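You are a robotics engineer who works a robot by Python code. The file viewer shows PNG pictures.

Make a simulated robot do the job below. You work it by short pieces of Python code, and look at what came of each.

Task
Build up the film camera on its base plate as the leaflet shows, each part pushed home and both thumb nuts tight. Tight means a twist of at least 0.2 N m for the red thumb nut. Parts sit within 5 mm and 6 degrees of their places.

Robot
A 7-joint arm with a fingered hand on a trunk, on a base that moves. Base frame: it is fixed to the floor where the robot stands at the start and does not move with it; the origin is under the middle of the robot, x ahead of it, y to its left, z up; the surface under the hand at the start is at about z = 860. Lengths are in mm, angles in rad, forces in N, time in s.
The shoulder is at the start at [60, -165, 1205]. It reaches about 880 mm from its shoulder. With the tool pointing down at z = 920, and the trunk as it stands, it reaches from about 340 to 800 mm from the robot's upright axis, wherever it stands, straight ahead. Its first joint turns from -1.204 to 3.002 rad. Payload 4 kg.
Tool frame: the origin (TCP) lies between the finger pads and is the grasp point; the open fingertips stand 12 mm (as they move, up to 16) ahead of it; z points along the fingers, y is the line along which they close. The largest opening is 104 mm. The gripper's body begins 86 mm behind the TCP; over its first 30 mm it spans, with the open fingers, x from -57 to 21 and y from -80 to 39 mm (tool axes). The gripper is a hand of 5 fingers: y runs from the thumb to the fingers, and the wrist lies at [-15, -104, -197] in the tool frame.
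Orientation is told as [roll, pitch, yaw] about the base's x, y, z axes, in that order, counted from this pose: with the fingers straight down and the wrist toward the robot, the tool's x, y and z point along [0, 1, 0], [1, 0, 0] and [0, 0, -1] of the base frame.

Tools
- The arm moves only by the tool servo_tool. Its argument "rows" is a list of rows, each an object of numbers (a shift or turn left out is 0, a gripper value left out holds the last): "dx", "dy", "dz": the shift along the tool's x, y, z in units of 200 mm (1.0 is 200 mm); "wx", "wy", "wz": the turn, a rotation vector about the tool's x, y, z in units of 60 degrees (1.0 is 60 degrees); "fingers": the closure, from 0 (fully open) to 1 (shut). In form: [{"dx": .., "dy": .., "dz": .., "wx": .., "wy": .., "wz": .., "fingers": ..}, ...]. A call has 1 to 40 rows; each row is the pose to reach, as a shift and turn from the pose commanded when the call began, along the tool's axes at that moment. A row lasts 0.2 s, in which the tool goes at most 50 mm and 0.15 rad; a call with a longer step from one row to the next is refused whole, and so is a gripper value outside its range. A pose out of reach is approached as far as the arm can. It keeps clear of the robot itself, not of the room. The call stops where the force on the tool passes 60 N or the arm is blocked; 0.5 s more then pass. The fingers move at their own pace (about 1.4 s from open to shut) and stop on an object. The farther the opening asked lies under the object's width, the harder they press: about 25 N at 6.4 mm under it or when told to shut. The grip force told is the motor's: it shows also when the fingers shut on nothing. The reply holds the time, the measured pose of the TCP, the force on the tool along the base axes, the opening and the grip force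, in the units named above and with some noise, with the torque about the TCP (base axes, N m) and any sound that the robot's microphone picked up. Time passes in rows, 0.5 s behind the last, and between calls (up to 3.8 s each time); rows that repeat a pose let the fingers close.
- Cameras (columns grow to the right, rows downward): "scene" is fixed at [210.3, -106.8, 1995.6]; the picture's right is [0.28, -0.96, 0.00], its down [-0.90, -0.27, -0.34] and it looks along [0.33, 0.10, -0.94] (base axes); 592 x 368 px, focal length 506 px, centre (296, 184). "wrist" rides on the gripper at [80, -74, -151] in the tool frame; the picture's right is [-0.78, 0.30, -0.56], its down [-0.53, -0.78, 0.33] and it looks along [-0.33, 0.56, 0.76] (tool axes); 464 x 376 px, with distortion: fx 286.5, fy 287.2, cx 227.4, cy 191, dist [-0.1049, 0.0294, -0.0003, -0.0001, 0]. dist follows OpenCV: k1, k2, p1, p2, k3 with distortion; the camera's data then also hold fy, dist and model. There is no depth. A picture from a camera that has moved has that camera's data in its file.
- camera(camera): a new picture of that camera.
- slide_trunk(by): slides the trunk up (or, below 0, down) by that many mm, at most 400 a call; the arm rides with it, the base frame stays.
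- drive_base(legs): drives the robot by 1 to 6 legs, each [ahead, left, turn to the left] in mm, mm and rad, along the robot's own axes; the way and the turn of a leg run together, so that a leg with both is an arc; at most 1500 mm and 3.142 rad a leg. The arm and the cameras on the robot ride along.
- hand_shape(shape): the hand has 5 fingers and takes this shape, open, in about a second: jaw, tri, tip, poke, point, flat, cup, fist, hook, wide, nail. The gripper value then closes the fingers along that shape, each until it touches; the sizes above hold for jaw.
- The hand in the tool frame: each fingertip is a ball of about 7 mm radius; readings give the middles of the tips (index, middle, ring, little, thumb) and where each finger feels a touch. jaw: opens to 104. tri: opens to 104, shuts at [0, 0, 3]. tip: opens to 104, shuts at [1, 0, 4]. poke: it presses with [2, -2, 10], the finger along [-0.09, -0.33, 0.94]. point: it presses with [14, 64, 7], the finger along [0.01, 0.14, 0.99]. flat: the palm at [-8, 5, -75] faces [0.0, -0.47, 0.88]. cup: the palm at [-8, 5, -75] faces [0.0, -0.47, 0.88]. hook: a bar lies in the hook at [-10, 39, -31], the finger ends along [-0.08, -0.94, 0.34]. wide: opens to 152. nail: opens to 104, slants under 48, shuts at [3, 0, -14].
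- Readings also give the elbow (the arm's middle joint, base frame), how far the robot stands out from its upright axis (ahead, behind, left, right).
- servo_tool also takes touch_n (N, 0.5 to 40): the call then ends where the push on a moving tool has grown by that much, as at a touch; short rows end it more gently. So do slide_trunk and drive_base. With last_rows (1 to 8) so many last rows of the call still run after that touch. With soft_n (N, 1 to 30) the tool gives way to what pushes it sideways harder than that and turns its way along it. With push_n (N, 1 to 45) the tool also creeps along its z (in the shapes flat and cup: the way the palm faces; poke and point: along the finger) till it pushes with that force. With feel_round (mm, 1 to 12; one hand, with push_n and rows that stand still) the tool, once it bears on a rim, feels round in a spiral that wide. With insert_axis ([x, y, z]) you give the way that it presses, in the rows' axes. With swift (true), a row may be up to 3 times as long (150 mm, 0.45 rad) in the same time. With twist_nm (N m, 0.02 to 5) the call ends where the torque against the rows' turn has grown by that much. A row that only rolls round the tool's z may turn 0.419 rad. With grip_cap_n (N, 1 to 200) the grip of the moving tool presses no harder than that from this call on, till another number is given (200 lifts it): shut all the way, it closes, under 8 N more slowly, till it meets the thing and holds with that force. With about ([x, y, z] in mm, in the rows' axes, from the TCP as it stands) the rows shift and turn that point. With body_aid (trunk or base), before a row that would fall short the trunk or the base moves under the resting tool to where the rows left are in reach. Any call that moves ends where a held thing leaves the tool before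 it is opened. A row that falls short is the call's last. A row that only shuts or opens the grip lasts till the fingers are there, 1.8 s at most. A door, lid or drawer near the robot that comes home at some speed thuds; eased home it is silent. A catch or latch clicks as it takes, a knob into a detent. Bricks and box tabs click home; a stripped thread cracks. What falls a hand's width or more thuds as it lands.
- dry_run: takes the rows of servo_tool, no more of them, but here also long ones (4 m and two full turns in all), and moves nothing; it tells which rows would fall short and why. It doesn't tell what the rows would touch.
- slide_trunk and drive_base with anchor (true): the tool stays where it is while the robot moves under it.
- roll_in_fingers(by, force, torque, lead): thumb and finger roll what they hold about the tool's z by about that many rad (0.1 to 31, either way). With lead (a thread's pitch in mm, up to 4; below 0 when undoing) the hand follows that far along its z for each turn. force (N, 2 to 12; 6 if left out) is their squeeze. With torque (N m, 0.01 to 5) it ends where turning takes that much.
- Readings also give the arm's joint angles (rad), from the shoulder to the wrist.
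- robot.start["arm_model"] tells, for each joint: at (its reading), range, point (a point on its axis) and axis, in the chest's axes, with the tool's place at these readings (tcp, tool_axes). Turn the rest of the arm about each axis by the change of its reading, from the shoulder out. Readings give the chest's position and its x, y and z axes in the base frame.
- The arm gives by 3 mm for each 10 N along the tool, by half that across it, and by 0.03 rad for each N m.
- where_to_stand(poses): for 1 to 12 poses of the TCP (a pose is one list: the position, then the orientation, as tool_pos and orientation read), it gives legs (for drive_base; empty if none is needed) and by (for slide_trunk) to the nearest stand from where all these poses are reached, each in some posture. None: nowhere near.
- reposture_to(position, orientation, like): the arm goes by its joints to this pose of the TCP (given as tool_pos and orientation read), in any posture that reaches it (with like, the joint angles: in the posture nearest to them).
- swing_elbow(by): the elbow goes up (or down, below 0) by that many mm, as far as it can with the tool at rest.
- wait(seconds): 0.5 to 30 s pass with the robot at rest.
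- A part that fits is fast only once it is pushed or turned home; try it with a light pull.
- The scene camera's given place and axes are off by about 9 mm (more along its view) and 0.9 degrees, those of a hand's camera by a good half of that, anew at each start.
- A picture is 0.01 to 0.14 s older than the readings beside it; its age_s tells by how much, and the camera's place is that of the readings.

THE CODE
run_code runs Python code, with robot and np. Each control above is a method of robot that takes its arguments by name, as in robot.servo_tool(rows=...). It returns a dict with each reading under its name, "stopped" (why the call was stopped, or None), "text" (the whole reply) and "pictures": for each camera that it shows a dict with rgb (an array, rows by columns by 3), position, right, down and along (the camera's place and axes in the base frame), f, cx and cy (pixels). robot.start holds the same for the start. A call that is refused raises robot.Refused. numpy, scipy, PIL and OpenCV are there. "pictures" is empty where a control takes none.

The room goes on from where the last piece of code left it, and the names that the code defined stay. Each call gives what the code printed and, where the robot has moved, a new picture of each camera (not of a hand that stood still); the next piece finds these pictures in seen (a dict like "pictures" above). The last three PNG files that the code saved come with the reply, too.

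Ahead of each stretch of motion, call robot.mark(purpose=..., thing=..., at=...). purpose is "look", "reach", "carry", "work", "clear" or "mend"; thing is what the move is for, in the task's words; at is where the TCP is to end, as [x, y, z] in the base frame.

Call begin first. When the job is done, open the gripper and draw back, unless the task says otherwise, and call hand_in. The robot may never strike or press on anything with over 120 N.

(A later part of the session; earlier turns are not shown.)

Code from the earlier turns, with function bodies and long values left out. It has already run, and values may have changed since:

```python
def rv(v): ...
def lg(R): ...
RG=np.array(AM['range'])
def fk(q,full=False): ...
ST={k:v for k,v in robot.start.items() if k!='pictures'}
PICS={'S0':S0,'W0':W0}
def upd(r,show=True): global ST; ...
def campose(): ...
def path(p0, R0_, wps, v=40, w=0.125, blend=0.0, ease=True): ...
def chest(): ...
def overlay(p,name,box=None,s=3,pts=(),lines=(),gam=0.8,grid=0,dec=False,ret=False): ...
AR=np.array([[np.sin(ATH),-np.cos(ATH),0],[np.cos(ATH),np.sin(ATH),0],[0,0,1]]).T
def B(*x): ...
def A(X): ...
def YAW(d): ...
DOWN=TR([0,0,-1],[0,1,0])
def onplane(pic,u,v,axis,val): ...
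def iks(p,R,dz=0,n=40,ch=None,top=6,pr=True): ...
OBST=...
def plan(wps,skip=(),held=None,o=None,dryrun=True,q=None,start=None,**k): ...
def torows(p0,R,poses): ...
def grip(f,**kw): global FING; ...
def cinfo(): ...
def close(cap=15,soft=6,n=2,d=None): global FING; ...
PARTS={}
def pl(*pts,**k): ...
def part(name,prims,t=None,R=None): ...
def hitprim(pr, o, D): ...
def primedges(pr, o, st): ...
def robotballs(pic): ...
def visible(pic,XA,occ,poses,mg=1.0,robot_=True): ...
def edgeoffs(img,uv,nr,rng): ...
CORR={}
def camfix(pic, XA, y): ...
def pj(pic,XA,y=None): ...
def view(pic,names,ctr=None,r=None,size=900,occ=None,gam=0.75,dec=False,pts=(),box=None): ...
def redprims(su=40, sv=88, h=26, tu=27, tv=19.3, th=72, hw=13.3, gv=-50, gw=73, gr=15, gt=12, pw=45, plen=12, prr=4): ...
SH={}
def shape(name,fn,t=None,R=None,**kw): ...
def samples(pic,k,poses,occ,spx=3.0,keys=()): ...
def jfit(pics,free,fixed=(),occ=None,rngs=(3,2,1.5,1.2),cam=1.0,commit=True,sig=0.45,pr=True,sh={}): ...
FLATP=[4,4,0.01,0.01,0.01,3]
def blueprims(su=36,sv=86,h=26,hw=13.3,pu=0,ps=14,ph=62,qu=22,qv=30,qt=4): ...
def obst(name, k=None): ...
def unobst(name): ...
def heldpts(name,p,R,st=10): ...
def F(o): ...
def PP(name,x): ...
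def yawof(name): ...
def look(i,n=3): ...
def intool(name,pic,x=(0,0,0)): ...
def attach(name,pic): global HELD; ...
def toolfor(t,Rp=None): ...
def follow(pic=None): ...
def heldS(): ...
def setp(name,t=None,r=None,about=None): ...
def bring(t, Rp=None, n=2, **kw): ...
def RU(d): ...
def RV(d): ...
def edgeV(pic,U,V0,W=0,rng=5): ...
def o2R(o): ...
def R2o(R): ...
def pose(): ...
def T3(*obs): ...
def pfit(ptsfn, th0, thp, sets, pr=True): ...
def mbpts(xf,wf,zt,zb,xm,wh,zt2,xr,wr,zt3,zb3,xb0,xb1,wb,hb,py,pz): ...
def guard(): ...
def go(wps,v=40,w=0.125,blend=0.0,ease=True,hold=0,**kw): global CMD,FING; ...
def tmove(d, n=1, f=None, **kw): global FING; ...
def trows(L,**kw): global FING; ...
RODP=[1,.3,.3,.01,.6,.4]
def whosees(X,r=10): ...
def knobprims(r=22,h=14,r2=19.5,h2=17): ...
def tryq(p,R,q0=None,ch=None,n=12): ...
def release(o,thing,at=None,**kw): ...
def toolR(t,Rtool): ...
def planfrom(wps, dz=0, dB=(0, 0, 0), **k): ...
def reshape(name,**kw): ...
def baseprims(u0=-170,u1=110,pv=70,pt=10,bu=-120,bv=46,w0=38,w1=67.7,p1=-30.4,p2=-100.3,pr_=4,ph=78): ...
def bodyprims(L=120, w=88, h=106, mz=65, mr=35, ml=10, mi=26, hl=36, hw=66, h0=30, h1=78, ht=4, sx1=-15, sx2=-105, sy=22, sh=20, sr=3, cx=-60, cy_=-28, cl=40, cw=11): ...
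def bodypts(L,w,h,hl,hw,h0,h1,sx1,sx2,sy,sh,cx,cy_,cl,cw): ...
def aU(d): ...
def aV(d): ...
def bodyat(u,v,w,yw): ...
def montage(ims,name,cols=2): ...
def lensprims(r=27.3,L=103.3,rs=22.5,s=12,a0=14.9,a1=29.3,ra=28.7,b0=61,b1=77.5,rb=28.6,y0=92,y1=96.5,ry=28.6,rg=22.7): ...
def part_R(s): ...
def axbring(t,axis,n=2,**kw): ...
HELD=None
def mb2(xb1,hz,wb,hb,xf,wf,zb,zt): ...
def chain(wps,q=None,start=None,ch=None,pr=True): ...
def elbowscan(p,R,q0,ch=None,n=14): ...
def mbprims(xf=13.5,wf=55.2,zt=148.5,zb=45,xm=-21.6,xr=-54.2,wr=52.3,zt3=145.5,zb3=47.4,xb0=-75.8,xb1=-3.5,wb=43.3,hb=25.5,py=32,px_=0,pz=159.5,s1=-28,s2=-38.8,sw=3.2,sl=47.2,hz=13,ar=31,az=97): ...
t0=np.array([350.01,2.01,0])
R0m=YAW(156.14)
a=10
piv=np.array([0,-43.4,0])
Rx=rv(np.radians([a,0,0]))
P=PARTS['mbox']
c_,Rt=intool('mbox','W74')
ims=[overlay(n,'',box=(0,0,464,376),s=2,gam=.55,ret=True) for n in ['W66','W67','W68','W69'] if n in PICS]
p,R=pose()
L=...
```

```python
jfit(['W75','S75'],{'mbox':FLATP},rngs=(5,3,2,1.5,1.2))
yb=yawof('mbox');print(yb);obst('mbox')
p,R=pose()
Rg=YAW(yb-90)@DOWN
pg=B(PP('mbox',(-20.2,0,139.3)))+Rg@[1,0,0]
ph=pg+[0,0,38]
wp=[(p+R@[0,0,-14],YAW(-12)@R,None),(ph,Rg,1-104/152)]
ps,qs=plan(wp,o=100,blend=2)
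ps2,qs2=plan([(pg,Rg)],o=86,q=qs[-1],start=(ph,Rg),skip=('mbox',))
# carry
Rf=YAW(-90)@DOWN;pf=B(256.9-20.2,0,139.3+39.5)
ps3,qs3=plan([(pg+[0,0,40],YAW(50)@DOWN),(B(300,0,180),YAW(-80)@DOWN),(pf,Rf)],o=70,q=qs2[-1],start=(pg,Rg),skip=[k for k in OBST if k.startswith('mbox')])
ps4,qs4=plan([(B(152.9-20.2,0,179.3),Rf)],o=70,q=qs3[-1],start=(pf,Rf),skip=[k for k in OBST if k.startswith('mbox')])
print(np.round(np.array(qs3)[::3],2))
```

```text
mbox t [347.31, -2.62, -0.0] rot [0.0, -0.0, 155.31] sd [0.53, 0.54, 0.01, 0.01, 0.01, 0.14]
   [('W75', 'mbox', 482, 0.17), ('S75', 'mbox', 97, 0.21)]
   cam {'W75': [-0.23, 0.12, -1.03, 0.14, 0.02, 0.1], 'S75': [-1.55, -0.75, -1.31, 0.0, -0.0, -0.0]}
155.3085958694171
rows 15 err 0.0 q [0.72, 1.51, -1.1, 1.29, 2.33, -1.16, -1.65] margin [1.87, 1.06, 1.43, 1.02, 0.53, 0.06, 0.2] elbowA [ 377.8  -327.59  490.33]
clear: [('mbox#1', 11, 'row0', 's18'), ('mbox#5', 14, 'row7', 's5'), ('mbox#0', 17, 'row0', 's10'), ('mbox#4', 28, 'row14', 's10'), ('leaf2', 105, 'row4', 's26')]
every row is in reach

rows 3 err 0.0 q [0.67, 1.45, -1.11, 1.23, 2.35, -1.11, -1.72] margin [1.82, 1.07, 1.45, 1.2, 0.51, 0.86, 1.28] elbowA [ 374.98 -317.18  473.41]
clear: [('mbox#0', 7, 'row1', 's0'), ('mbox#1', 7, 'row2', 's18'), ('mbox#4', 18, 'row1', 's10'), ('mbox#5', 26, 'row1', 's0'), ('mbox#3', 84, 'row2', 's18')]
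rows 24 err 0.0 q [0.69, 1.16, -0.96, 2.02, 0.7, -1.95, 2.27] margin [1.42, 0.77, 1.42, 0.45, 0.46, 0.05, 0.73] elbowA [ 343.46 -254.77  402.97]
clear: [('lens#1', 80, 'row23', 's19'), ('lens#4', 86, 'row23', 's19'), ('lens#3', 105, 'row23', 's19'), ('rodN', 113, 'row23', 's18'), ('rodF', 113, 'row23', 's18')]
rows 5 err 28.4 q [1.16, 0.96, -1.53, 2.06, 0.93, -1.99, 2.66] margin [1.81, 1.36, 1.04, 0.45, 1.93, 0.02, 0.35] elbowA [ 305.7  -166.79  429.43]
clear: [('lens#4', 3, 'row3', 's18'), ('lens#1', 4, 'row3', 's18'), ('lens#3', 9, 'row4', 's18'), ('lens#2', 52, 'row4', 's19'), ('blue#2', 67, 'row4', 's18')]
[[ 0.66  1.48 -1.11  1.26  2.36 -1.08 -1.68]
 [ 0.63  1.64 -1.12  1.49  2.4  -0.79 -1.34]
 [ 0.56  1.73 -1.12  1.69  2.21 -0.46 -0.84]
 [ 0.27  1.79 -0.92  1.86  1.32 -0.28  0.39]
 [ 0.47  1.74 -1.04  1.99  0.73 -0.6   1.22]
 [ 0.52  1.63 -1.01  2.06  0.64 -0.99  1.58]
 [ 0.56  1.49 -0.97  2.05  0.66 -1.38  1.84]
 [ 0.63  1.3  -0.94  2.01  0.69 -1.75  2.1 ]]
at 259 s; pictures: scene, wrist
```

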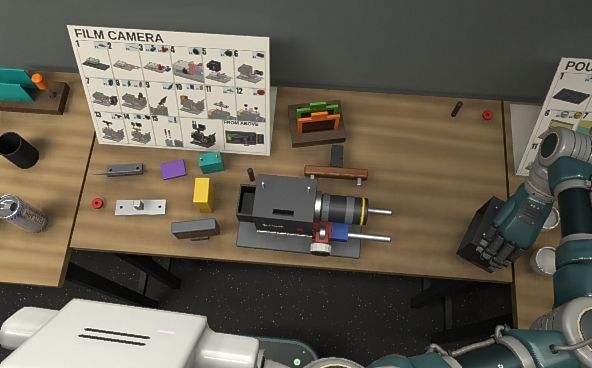

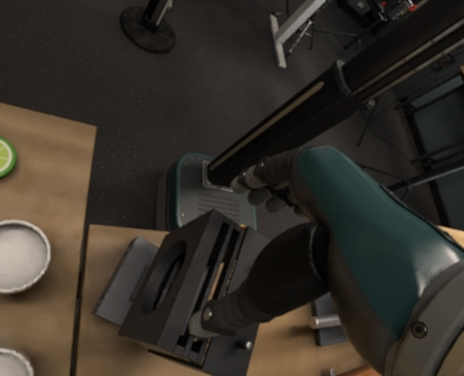

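```python
pz=B(152.9-20.2,0,179.3)
c,Rc=chest()
for dz in (40,0,-100,-200):
  for dU in (0,-100,-200):
    s=iks(pz,Rf,ch=(c+AR@[dU,0,0]+[0,0,dz],Rc),n=25,pr=False)
    if s:
        q=s[0];print(dz,dU,np.round(q,2).tolist(),'m %.2f'%np.minimum(q-RG[:,0],RG[:,1]-q).min(),A(c+AR@[dU,0,0]+[0,0,dz]+Rc@fk(q,True)[2][3]))
    else: print(dz,dU,None)
for lean in (10,20):
    print('lean',lean);iks(pz,RU(lean)@Rf,top=2)
print('opt2');iks(pz,YAW(90)@DOWN,top=3);iks(pg,YAW(yb-270)@DOWN,top=3)
```

```text
40 0 [1.55, 0.85, -2.14, 2.0, -2.05, 1.67, -0.29] m 0.33 [ 282.68 -124.01  538.24]
40 -100 [1.47, 1.14, -2.02, 1.97, -2.22, 1.63, -0.57] m 0.38 [ 239.43 -202.35  528.42]
40 -200 [1.39, 1.33, -1.91, 1.84, -2.3, 1.49, -0.84] m 0.52 [ 164.38 -262.22  528.59]
0 0 [1.66, 0.88, -2.14, 2.06, -1.98, 1.72, -0.31] m 0.29 [ 289.13 -130.45  522.75]
0 -100 [1.56, 1.18, -2.01, 2.03, -2.17, 1.7, -0.62] m 0.31 [ 245.82 -213.15  503.66]
0 -200 [1.47, 1.37, -1.88, 1.89, -2.26, 1.57, -0.9] m 0.44 [ 168.9  -275.94  498.57]
-100 0 [1.94, 0.92, -2.14, 2.15, -1.77, 1.83, -0.39] m 0.18 [ 297.88 -151.38  483.6 ]
-100 -100 [-0.7, 2.24, 0.33, 2.11, -1.76, 1.44, -0.59] m 0.33 [ 202.22 -207.04  565.27]
-100 -200 [-0.51, 2.06, 0.1, 1.98, -1.89, 1.38, -0.86] m 0.51 [ 139.24 -265.15  543.49]
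-200 0 [-0.64, 2.41, 0.64, 2.14, -1.43, 1.65, -0.53] m 0.16 [ 257.92 -192.54  512.54]
-200 -100 [-0.42, 2.25, 0.33, 2.1, -1.58, 1.58, -0.78] m 0.32 [ 200.29 -253.54  504.08]
-200 -200 [-0.23, 2.09, 0.09, 1.96, -1.74, 1.54, -1.05] m 0.47 [ 134.62 -301.65  472.89]
lean 10
   [1.64, 0.92, -2.15, 2.17, -2.15, 1.72, -0.15] m 0.29 elbowA [ 298.62 -140.93  516.6 ]
   [0.12, -0.19, 0.08, 2.17, 2.26, 1.86, -2.04] m 0.14 elbowA [ -24.31 -304.13  184.04]
lean 20
   [1.6, 0.95, -2.19, 2.25, -2.34, 1.73, 0.01] m 0.26 elbowA [ 304.33 -147.83  508.35]
   [-0.0, -0.13, 0.04, 2.25, 2.37, 1.77, -1.85] m 0.24 elbowA [  -2.61 -342.65  176.09]
opt2
   [0.93, 1.31, -1.23, 1.78, -1.14, 1.1, 1.82] m 0.74 elbowA [ 362.23 -269.61  454.9 ]
   [0.98, 1.31, -1.28, 1.78, 2.01, -1.09, -1.33] m 0.74 elbowA [ 362.58 -268.46  458.76]
   [0.53, 1.22, -0.72, 1.78, -1.28, 1.24, 1.88] m 0.74 elbowA [ 354.13 -281.6   410.18]
   [1.49, 1.27, -2.02, 1.66, 1.08, -1.57, 2.53] m 0.44 elbowA [ 358.62 -243.87  495.58]
   [1.38, 1.29, -1.88, 1.66, -2.09, 1.6, -0.63] m 0.40 elbowA [ 359.78 -248.97  485.92]
   [0.5, -0.02, 0.75, 1.66, 2.17, 1.68, -2.14] m 0.32 elbowA [  46.5  -187.29  221.35]
at 259 s; pictures: none, as the robot has not moved
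```

```python
def dryall(wps,n=40,start=None):
    p0,R=campose();ps=path(p0,R,wps);pp=ps if len(ps)<=n else [ps[int(round(i))] for i in np.linspace(0,len(ps)-1,n)]
    r=robot.dry_run(rows=torows(p0,R,pp));print(r['text'][:900]);return r
wpall=wp+[(pg,Rg),(pg+[0,0,40],YAW(50)@DOWN),(B(300,0,180),YAW(-80)@DOWN),(pf,Rf),(pz,Rf,None,15)]
r=dryall(wpall);print([k for k in r])
```

```text
every row is in reach
fingertips at the last pose, as now bent (base frame): [[559.0, -223.0, 1038.0], [542.0, -226.0, 1038.0], [526.0, -229.0, 1042.0], [511.0, -233.0, 1059.0], [531.0, -119.0, 1038.0]]
['stopped', 'text', 'every row is in reach', 'fingertips at the last pose, as now bent (base frame)', 'pictures']
at 259 s; pictures: scene, wrist
```

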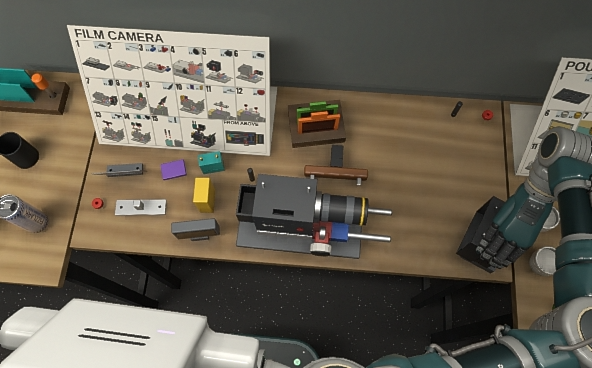

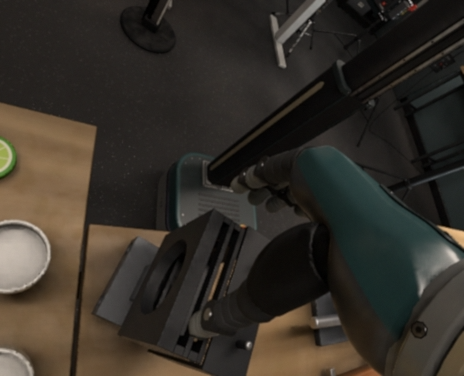

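```python
robot.mark(purpose='mend',thing='matte box',at=pg.round().tolist())
go(wp,blend=2)
upd(robot.hand_shape(shape='tri'));FING=0.0
print(ST['fingertips'])
pics=look(76)
jfit(pics,{'mbox':FLATP},rngs=(4,3,2,1.5,1.2))
c_,Rt=intool('mbox','W76',(-20.2,0,139.3));print(c_,np.round(Rt,3))
montage([view('W76',['mbox'],size=1000,gam=.6),view('S76',['mbox'],ctr=t0+[0,0,100],r=160,size=700,gam=.6)],'m.png')
```

```text
t 262.2 pos [578.4, -400.4, 1041.0] ori [ 0.11  0.4  76.89] F [-0.3, 0.3, 0.1] T [-0.03, 0.01, -0.01] open 101.0 grip 0.1 | stop: None 
  atA [366.47 -11.4  178.44] errA [1.22 0.56 1.14] [-0.3  -0.26  0.35] FA [-0.35 -0.24  0.1 ] q [0.707, 1.515, -1.068, 1.311, 2.311, -1.164, -1.632]
t 263.1 pos [578.4, -400.8, 1040.9] ori [ 0.    0.4  76.95] F [-0.2, -0.6, 0.2] T [0.01, -0.01, 0.0] open 97.8 grip 0.1 | stop: None 
[[9.1, 58.2, 3.0], [-9.1, 58.9, 3.6], [-24.8, -7.3, -52.9], [-37.1, -8.8, -56.4], [0.7, -59.1, 2.1]]
mbox t [347.98, -2.43, -0.0] rot [0.0, -0.0, 155.42] sd [0.55, 0.52, 0.01, 0.01, 0.01, 0.14]
   [('W76', 'mbox', 500, 0.15), ('S76', 'mbox', 160, 0.17)]
   cam {'W76': [0.64, 0.29, -0.24, -0.11, -0.03, -0.04], 'S76': [-2.05, -0.91, -1.33, -0.0, 0.0, 0.0]}
[-0.34  0.39 39.73] [[-0.01  1.    0.  ]
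 [ 1.    0.01 -0.01]
 [-0.01  0.   -1.  ]]
at 263 s; pictures: scene, wrist, m.png
```

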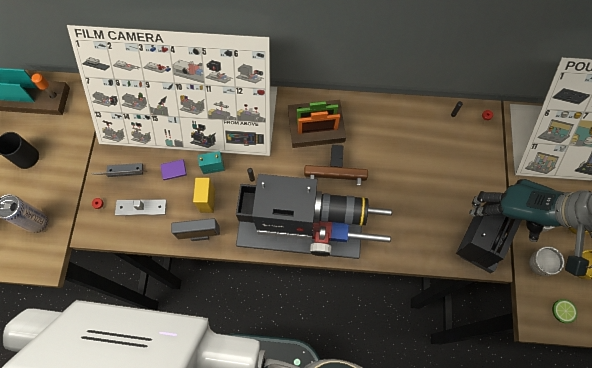

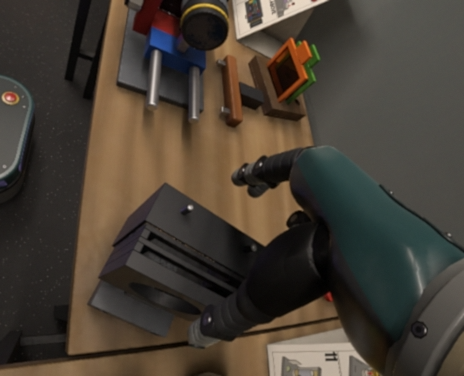

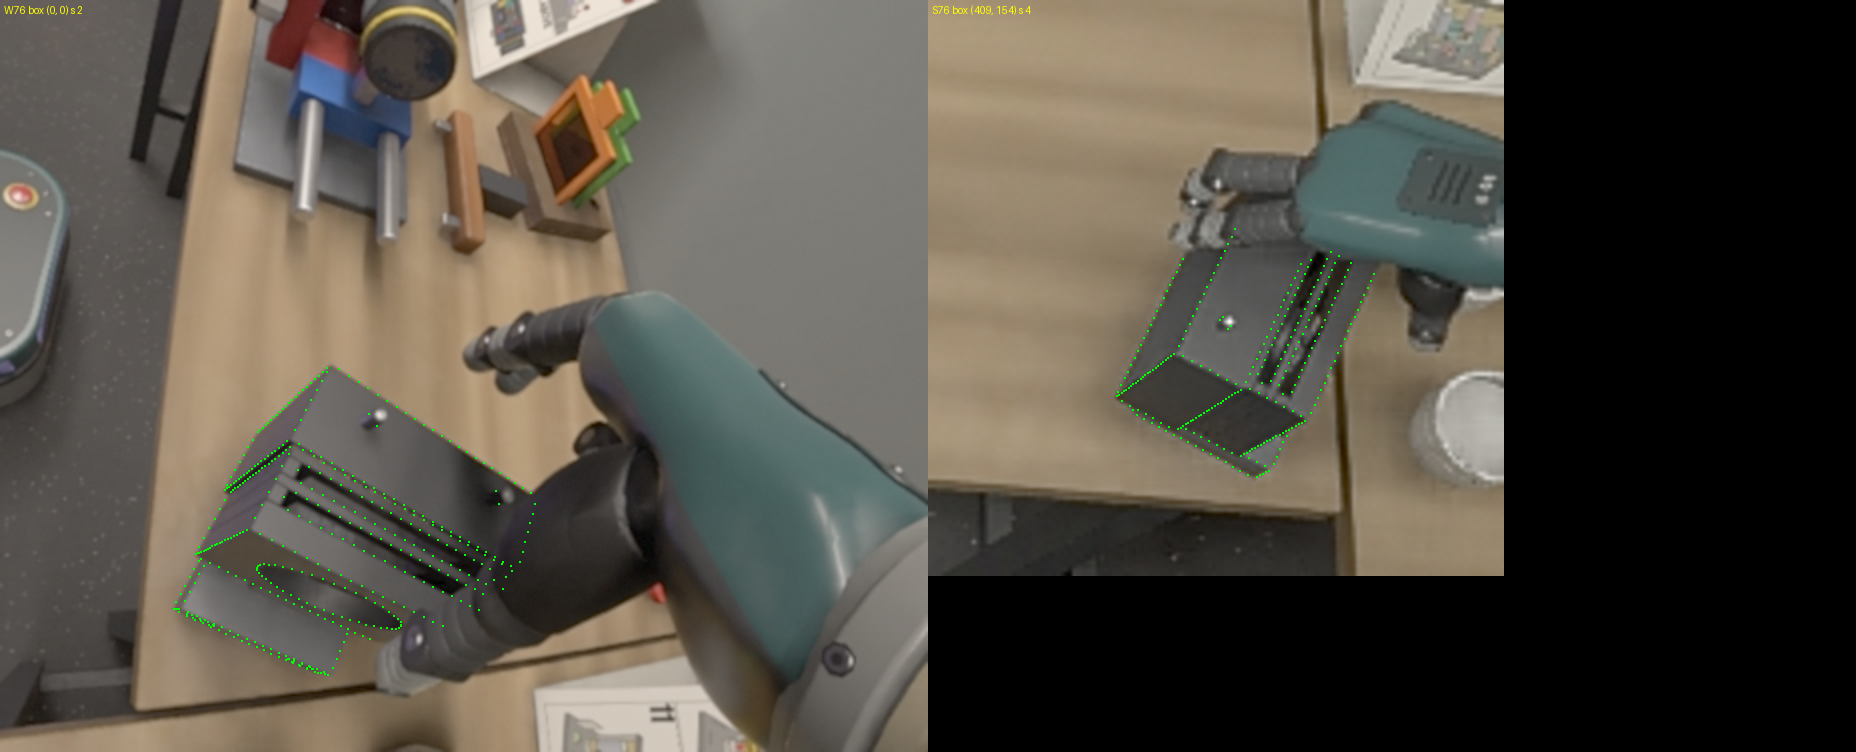

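```python
f=F(88)
trows([(0,0,10,f*.5),(-0.3,0.3,24,f),(-0.3,0.4,35,f),(-0.3,0.4,41,f)],touch_n=4)
if not ST['stopped']:
    close(soft=6)
pics=look(77)
jfit(pics,{'mbox':[3,3,.3,.5,.5,3]},rngs=(4,3,2,1.5,1.2))
attach('mbox','W77')
for x in ST['fingertips'][:2]+ST['fingertips'][4:]+[t for t in ST['touch'] if t is not None]: print(x,np.round((np.array(x)-HELD[1])@HELD[2],1))
montage([view('W77',['mbox'],size=1000,gam=.6),view('S77',['mbox'],ctr=t0+[0,0,100],r=160,size=700,gam=.6)],'m.png')
```

```text
t 265.4 pos [578.4, -402.0, 1000.6] ori [ 0.    0.4  76.95] F [-0.3, 0.3, 0.2] T [-0.02, -0.03, -0.03] open 88.2 grip 0.0 | stop: None 
t 267.1 pos [578.5, -401.7, 1000.6] ori [ 0.    0.4  76.95] F [-0.2, 1.0, 0.3] T [0.0, 0.01, -0.04] open 62.8 grip 5.7 | stop: None 
  tips [[8.8, 36.8, 4.1], [-9.7, 30.4, 3.4], [0.5, -42.7, 2.5]] touch [None, [-9.1, 34.3, -7.0], None, None, [0.2, -36.0, 3.4]] dz [None, -10.4, None, None, 0.9]
mbox t [347.4, -2.42, -0.13] rot [0.42, -0.01, 155.62] sd [0.64, 0.6, 0.28, 0.11, 0.11, 0.14]
   [('W77', 'mbox', 472, 0.19), ('S77', 'mbox', 152, 0.18)]
   cam {'W77': [0.05, 0.65, -0.78, -0.13, -0.13, -0.0], 'S77': [-1.75, -1.12, -1.42, -0.0, 0.0, -0.0]}
held mbox at [  0.05  20.94 138.06] rot off deg [-0.44 -0.12  0.14]
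[8.8, 36.8, 4.1] [ 16.9   8.5 133.9]
[-9.7, 30.4, 3.4] [ 10.5 -10.  134.6]
[0.5, -42.7, 2.5] [-62.6   0.  136. ]
[-9.1, 34.3, -7.0] [ 14.5  -9.4 144.9]
[0.2, -36.0, 3.4] [-55.9  -0.3 135.1]
at 267 s; pictures: scene, wrist, m.png
```

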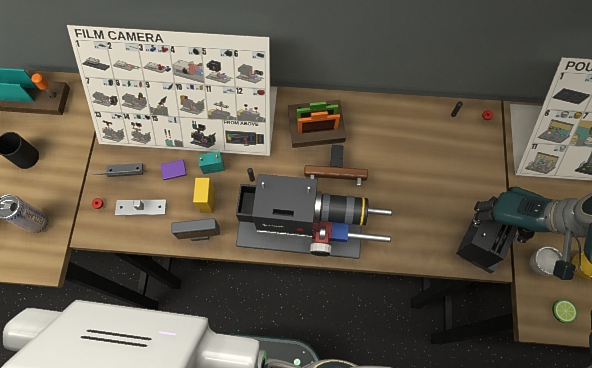

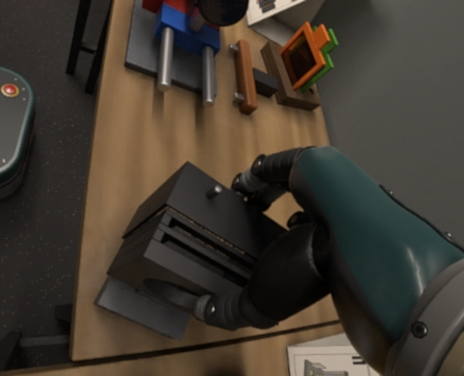

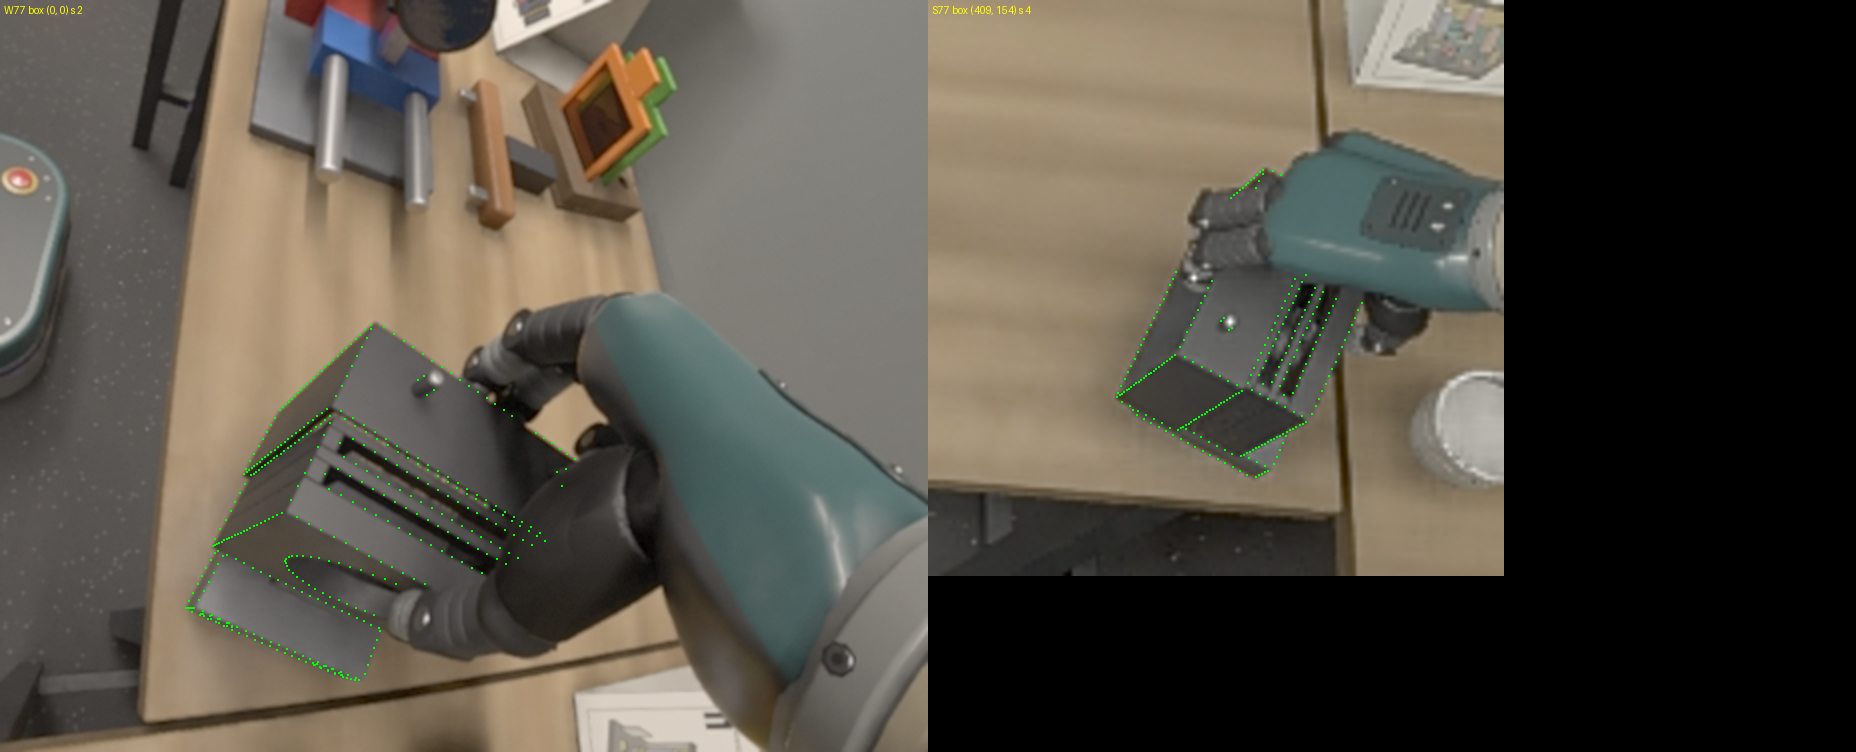

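```python
grip(1.0,n=1,grip_cap_n=12);cinfo()
pics=look(78)
jfit(pics,{'mbox':[3,3,3,3,3,3]},rngs=(4,3,2,1.5,1.2))
attach('mbox','W78')
for x in ST['fingertips'][:2]+ST['fingertips'][4:]+[t for t in ST['touch'] if t is not None]: print(x,np.round((np.array(x)-HELD[1])@HELD[2],1))
montage([view('W78',['mbox'],size=1000,gam=.6)],'m.png')
```

```text
t 268.0 pos [578.3, -402.3, 1000.5] ori [ 0.11  0.57 76.95] F [-0.6, -1.0, -0.4] T [-0.17, 0.02, 0.0] open 55.9 grip 12.3 | stop: None 
  tips [[7.5, 33.1, 3.0], [-8.7, 25.0, 2.7], [-25.4, -6.5, -62.9], [-35.5, -7.5, -69.0], [0.5, -40.5, 3.8]]
  tips [[7.5, 33.1, 3.0], [-8.7, 25.0, 2.7], [0.5, -40.5, 3.8]] touch [[9.1, 35.5, -8.6], [-8.2, 34.8, -8.7], None, None, [0.1, -34.4, 3.7]] dz [-11.6, -11.4, None, None, -0.1]
mbox t [344.14, -1.19, 1.86] rot [2.34, -0.48, 155.71] sd [0.64, 0.6, 0.76, 0.11, 0.11, 0.13]
   [('W78', 'mbox', 470, 0.19), ('S78', 'mbox', 160, 0.15)]
   cam {'W78': [-0.24, 0.44, 0.16, -0.12, -0.06, 0.08], 'S78': [-1.7, -0.95, -1.23, -0.0, 0.0, -0.0]}
held mbox at [  0.14  25.85 135.87] rot off deg [-2.15 -0.12 -0.1 ]
[7.5, 33.1, 3.0] [ 12.2   7.1 132.5]
[-8.7, 25.0, 2.7] [  4.1  -9.1 133.1]
[0.5, -40.5, 3.8] [-61.4   0.2 134.5]
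[9.1, 35.5, -8.6] [ 15.1   8.7 144. ]
[-8.2, 34.8, -8.7] [ 14.3  -8.6 144.1]
[0.1, -34.4, 3.7] [-55.3  -0.2 134.3]
at 268 s; pictures: scene, wrist, m.png
```

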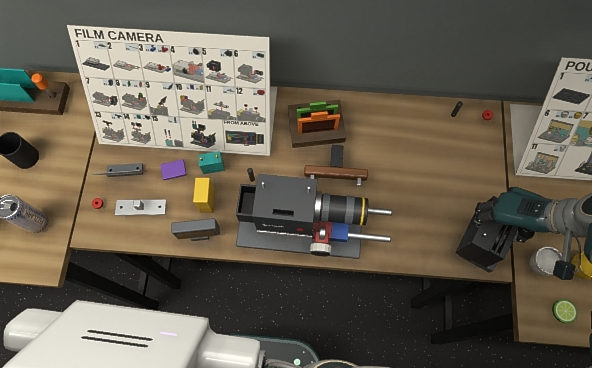

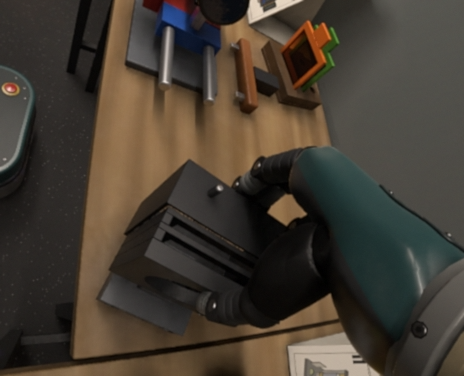

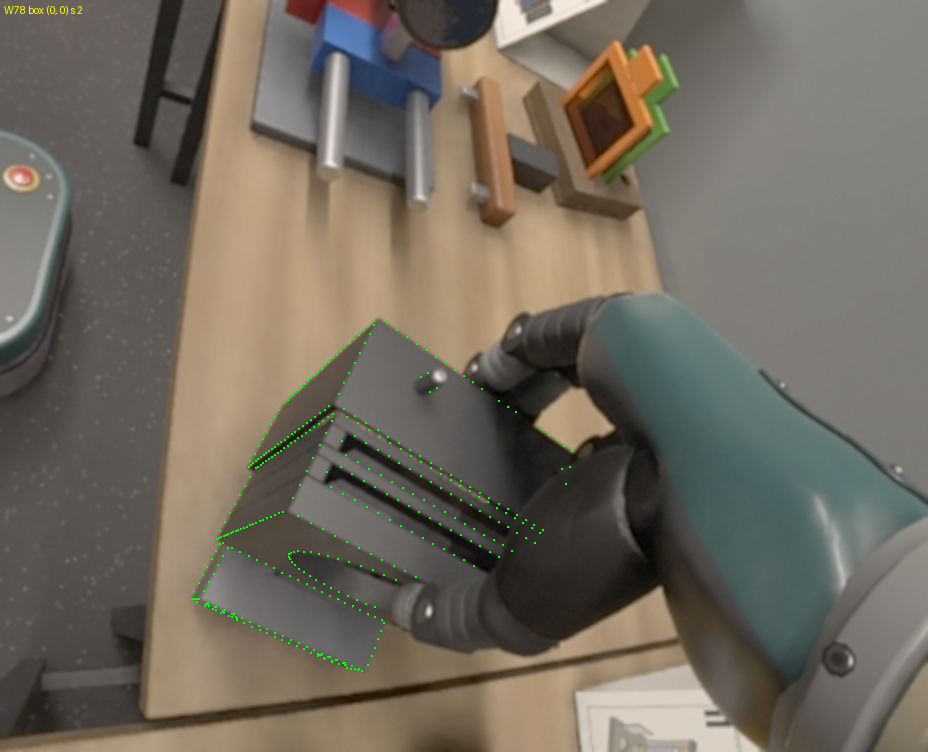

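```python
robot.mark(purpose='carry',thing='matte box',at=pz.round().tolist())
trows([(0,0,-3,1),(0,0,-9,1),(0,0,-17,1),(0,0,-24,1)]);cinfo()
unobst('mbox')
pics=look(79);follow('W79')
jfit(pics,{'mbox':[3,3,3,3,3,3]},rngs=(5,3,2,1.5,1.2))
attach('mbox','W79')
montage([view('W79',['mbox'],size=1000,gam=.6)],'m.png')
```

```text
t 269.3 pos [578.4, -401.1, 1022.2] ori [ 0.06  0.17 77.01] F [0.2, -0.2, -2.8] T [-0.01, -0.01, -0.02] open 54.9 grip 12.1 | stop: None 
  tips [[7.5, 33.1, 3.0], [-8.7, 25.0, 2.7], [0.5, -40.5, 3.8]] touch [[8.9, 35.0, -10.1], [-8.1, 35.5, -10.4], None, None, [0.3, -35.3, 3.4]] dz [-13.1, -13.1, None, None, -0.4]
mbox t [339.8, 2.09, 25.88] rot [4.36, -1.33, 155.87] sd [0.64, 0.59, 0.76, 0.11, 0.11, 0.13]
   [('W79', 'mbox', 464, 0.2), ('S79', 'mbox', 164, 0.14)]
   cam {'W79': [-0.14, 0.4, 0.13, -0.08, -0.1, 0.04], 'S79': [-1.75, -0.88, -1.33, -0.0, 0.0, -0.0]}
held mbox at [ -0.69  29.4  135.33] rot off deg [-3.44 -0.46 -0.24]
at 269 s; pictures: scene, wrist, m.png
```

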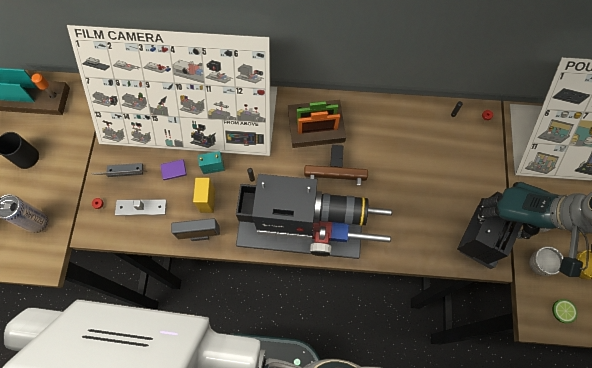

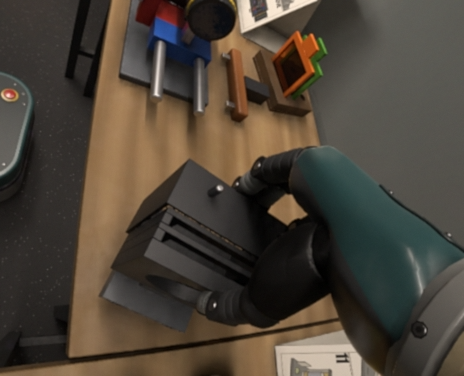

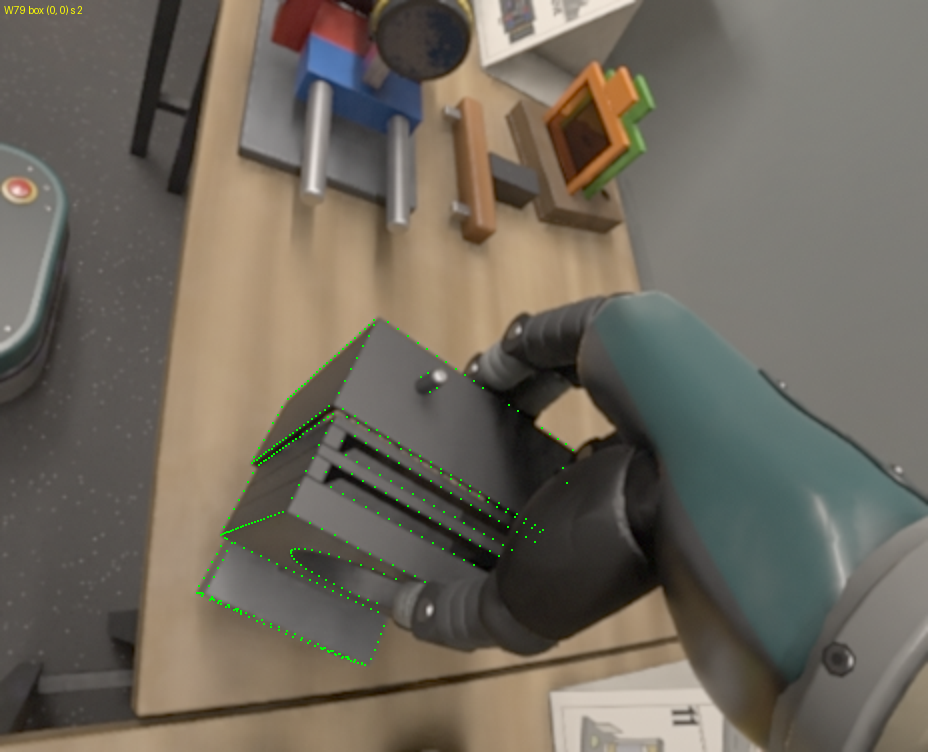

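```python
p,R=pose()
pe,Re=toolfor([388,0,39.5]);print(A(pe),np.degrees(lg(Re@Rf.T))@AR)
pm,Rm=toolfor([0,0,0],78);pm=B(362,-6,174)
wp=[(pm,Rm,1.0),(pe,Re,1.0)]
ps,qs=plan(wp,held=heldS(),o=60,blend=2)
print(np.round(np.array(qs)[::3],2))
c,Rc=chest();d=AR@[-120,0,0]
pz,Rz_=toolfor([152.9,0,40])
chain([(pz,Rz_)],q=qs[-1],start=(pe+d,Re),ch=(c+d,Rc));
```

```text
[366.78  -0.29 176.35] [ 0.46  3.44 -0.24]
rows 24 err 0.0 q [0.58, 1.41, -0.87, 1.82, 0.82, -1.58, 2.03] margin [1.53, 0.82, 1.45, 0.59, 0.5, 0.43, 0.97] elbowA [ 373.78 -310.88  458.53]
clear: [('table', 21, 'row0', 's243'), ('rodN', 124, 'row16', 's270'), ('rodF', 125, 'row17', 's270'), ('leaf2', 142, 'row23', 's110'), ('plate', 187, 'row16', 's270')]
every row is in reach

[[ 0.67  1.49 -1.06  1.28  2.32 -1.13 -1.64]
 [ 0.61  1.59 -1.1   1.44  2.36 -0.84 -1.35]
 [ 0.57  1.68 -1.11  1.61  2.21 -0.54 -0.87]
 [ 0.4   1.74 -0.99  1.76  1.62 -0.38  0.04]
 [ 0.41  1.74 -0.97  1.86  1.   -0.54  0.95]
 [ 0.46  1.67 -0.96  1.91  0.82 -0.85  1.41]
 [ 0.5   1.57 -0.92  1.91  0.79 -1.18  1.71]
 [ 0.55  1.45 -0.88  1.85  0.81 -1.48  1.95]]
  rows 5 err 0.0 q [0.66, 1.22, -0.92, 2.01, 0.77, -1.86, 2.24] margin [1.74, 1.17, 1.64, 0.51, 2.05, 0.14, 0.76] maxstep 0.09
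at 269 s; pictures: scene, wrist
```

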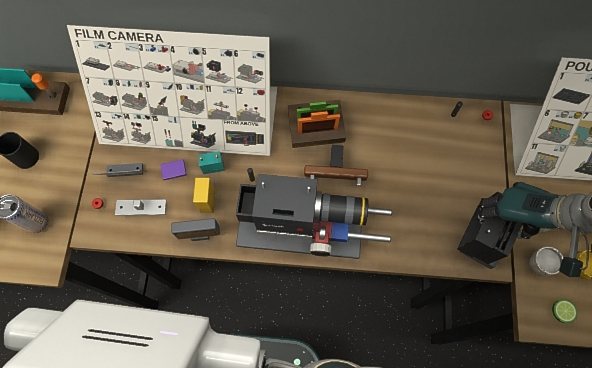

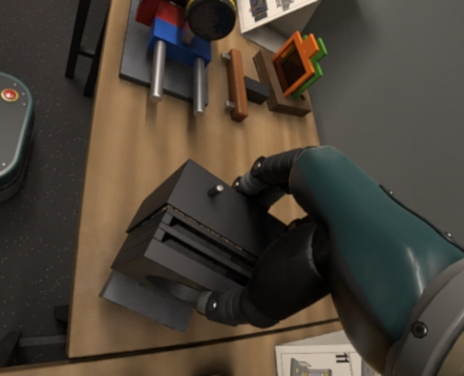

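```python
print('robot axis A',A(np.array([75.7,2.1,0])))
print('left table corner',onplane('S79',58,288,2,0),onplane('S79',0,283,2,0))
I=overlay('S79','',box=(0,220,400,368),s=4,gam=.5,ret=True);I.save('m.png')
for uv in [(166,281),(78,300),(100,290),(300,350),(250,335)]: print(uv,np.round(onplane('S79',*uv,2,-860)))
```

```text
robot axis A [-126.14 -427.07 -862.8 ]
left table corner [-549.28 -201.8     0.  ] [-681.09 -203.84    0.  ]
(166, 281) [-558.  -50. -860.]
(78, 300) [-885. -156. -860.]
(100, 290) [-808. -110. -860.]
(300, 350) [ -12. -253. -860.]
(250, 335) [-204. -218. -860.]
at 269 s; pictures: m.png
```

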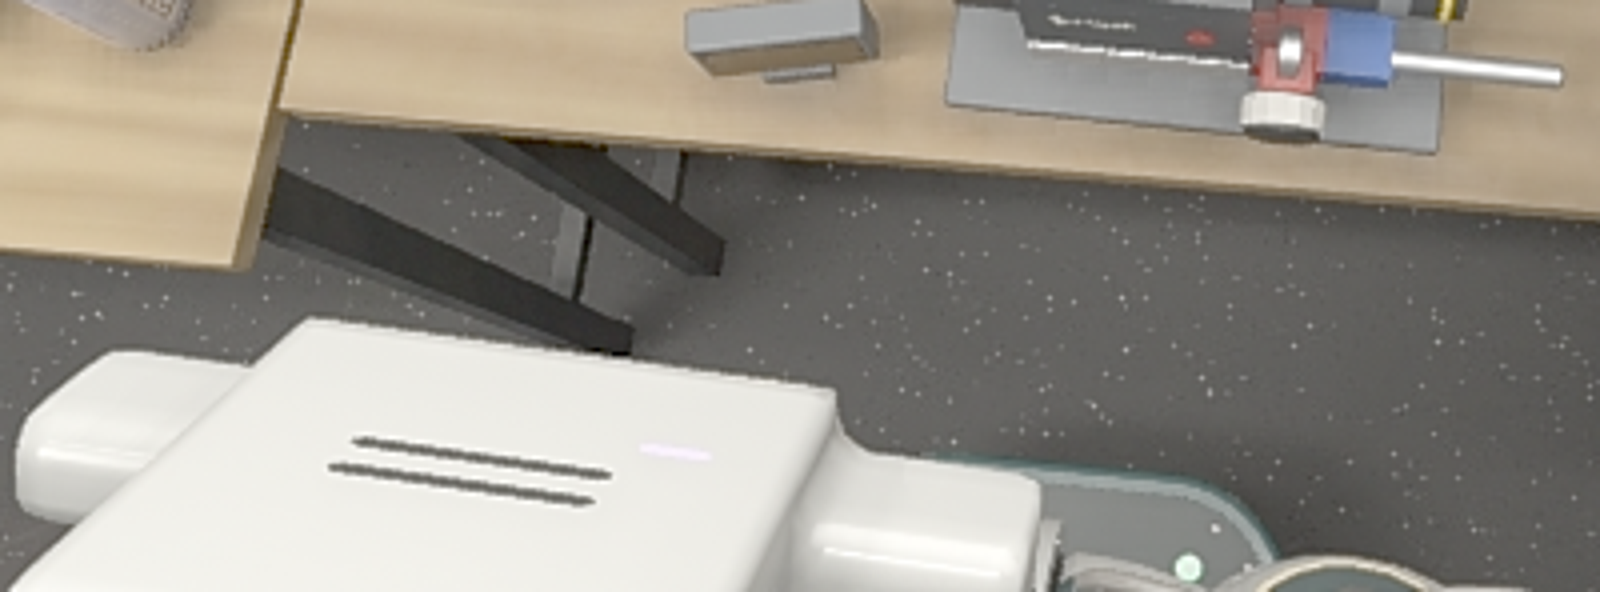

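```python
pe,Re=toolfor([401,0,39.5])
wp=[(B(368,-6,174),Rm,1.0),(pe,Re,1.0)]
go(wp,blend=2);cinfo()
pics=look(80);follow('W80')
jfit(pics,{'mbox':[3,3,3,3,3,3]},rngs=(5,3,2,1.5,1.2))
attach('mbox','W80');print(PP('mbox',(-76.9,0,13)))
```

```text
t 274.5 pos [592.0, -411.4, 1041.0] ori [  0.4    3.32 -79.18] F [-0.3, 0.1, -2.8] T [-0.02, 0.0, -0.01] open 51.5 grip 11.8 | stop: None 
  atA [379.15  -0.98 177.93] errA [-0.63 -0.69  1.57] [-0.01 -0.11 -0.21] FA [-0.16 -0.27 -2.8 ] q [0.639, 1.429, -0.949, 1.801, 0.834, -1.538, 2.032]
  tips [[8.9, 33.3, 3.2], [-9.7, 26.0, 3.7], [0.3, -38.8, 3.3]] touch [[10.4, 35.8, -10.0], [-9.3, 35.5, -11.2], None, None, [-0.2, -33.5, 3.5]] dz [-13.2, -14.9, None, None, 0.2]
mbox t [402.34, -4.41, 42.11] rot [-1.44, -1.26, -0.68] sd [0.64, 0.69, 0.82, 0.15, 0.14, 0.17]
   [('W80', 'mbox', 459, 0.28), ('S80', 'mbox', 89, 0.19)]
   cam {'W80': [0.43, -0.35, 0.2, -0.0, -0.04, 0.05], 'S80': [-1.86, -0.68, -1.38, -0.0, 0.0, 0.0]}
held mbox at [ -4.11  32.04 133.6 ] rot off deg [-4.65 -1.93  0.1 ]
[325.18  -3.19  53.4 ]
at 275 s; pictures: scene, wrist
```

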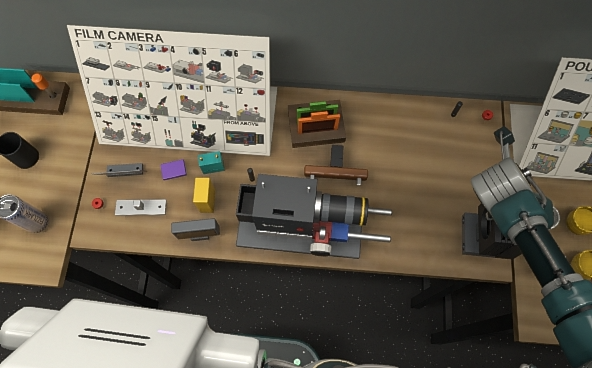

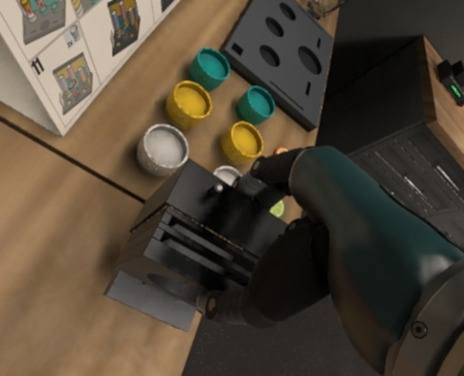

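```python
upd(robot.drive_base(legs=[[0,135,0]]));cinfo();print(ST['robot x, y, heading'],ST['joint angles'])
pics=look(81);follow('W81')
jfit(pics,{'mbox':[3,3,3,3,3,3],'rodN':RODP,'rodF':RODP},fixed=['base','blue','lens'],rngs=(5,3,2,1.5,1.2))
attach('mbox','W81')
for x in ST['fingertips'][:2]+ST['fingertips'][4:]+[t for t in ST['touch'] if t is not None]: print(x,np.round((np.array(x)-HELD[1])@HELD[2],1))
print(PP('mbox',(-76.9,-30,13)),PP('mbox',(-76.9,30,13)),PP('rodN',(169,0,0)),PP('rodF',(169,0,0)))
montage([view('W81',['mbox','rodN','rodF','lens','blue'],size=1000,gam=.6),view('S81',['mbox','rodN','rodF','lens','blue'],ctr=[170,0,80],r=170,size=900,gam=.6)],'m.png')
```

```text
t 276.4 pos [564.6, -278.1, 1040.8] ori [  0.46   3.32 -79.3 ] F [0.1, -0.1, -3.2] T [-0.05, -0.03, -0.01] open 51.1 grip 11.8 | stop: None 
  tips [[8.9, 33.3, 3.2], [-7.9, 26.3, 3.1], [-1.2, -39.3, 3.5]] touch [[10.0, 35.7, -10.6], [-8.2, 34.9, -12.4], None, None, [-0.2, -33.6, 2.1]] dz [-13.8, -15.5, None, None, -1.4]
[53.7, 134.5, 0.199] [0.637, 1.429, -0.951, 1.799, 0.834, -1.534, 2.033]
mbox t [266.76, -5.2, 42.65] rot [-0.81, -1.3, 0.76] sd [0.25, 0.5, 0.81, 0.13, 0.12, 0.18]
rodN t [0.74, -30.04, 52.94] rot [0.0, 0.77, -0.26] sd [0.32, 0.26, 0.29, 0.01, 0.27, 0.13]
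rodF t [0.94, 29.99, 52.91] rot [-0.0, 0.75, 0.14] sd [0.29, 0.28, 0.3, 0.01, 0.34, 0.14]
   [('W81', 'mbox', 453, 0.21), ('W81', 'rodN', 15, 0.06), ('W81', 'rodF', 30, 0.21), ('W81', 'base', 10, 0.12), ('S81', 'mbox', 2, 0.47), ('S81', 'rodN', 39, 0.15), ('S81', 'rodF', 11, 0.12), ('S81', 'base', 195, 0.28), ('S81', 'blue', 33, 0.2), ('S81', 'lens', 157, 0.29)]
   cam {'W81': [-0.35, 0.24, -0.06, 0.03, 0.09, -0.04], 'S81': [-1.61, -0.9, -1.87, -0.0, -0.0, -0.0]}
held mbox at [ -2.69  32.14 133.41] rot off deg [-4.54 -1.46 -1.31]
[8.9, 33.3, 3.2] [ 11.7   8.1 130. ]
[-7.9, 26.3, 3.1] [  4.3  -8.5 130.2]
[-1.2, -39.3, 3.5] [-60.9  -0.4 135.2]
[10.0, 35.7, -10.6] [ 15.2   8.8 143.5]
[-8.2, 34.9, -12.4] [ 14.1  -9.4 145. ]
[-0.2, -33.6, 2.1] [-55.1   0.5 136.1]
[189.98 -36.04  54.34] [189.2   23.95  53.47] [169.72 -30.8   50.66] [169.93  30.39  50.7 ]
at 276 s; pictures: scene, wrist, m.png
```

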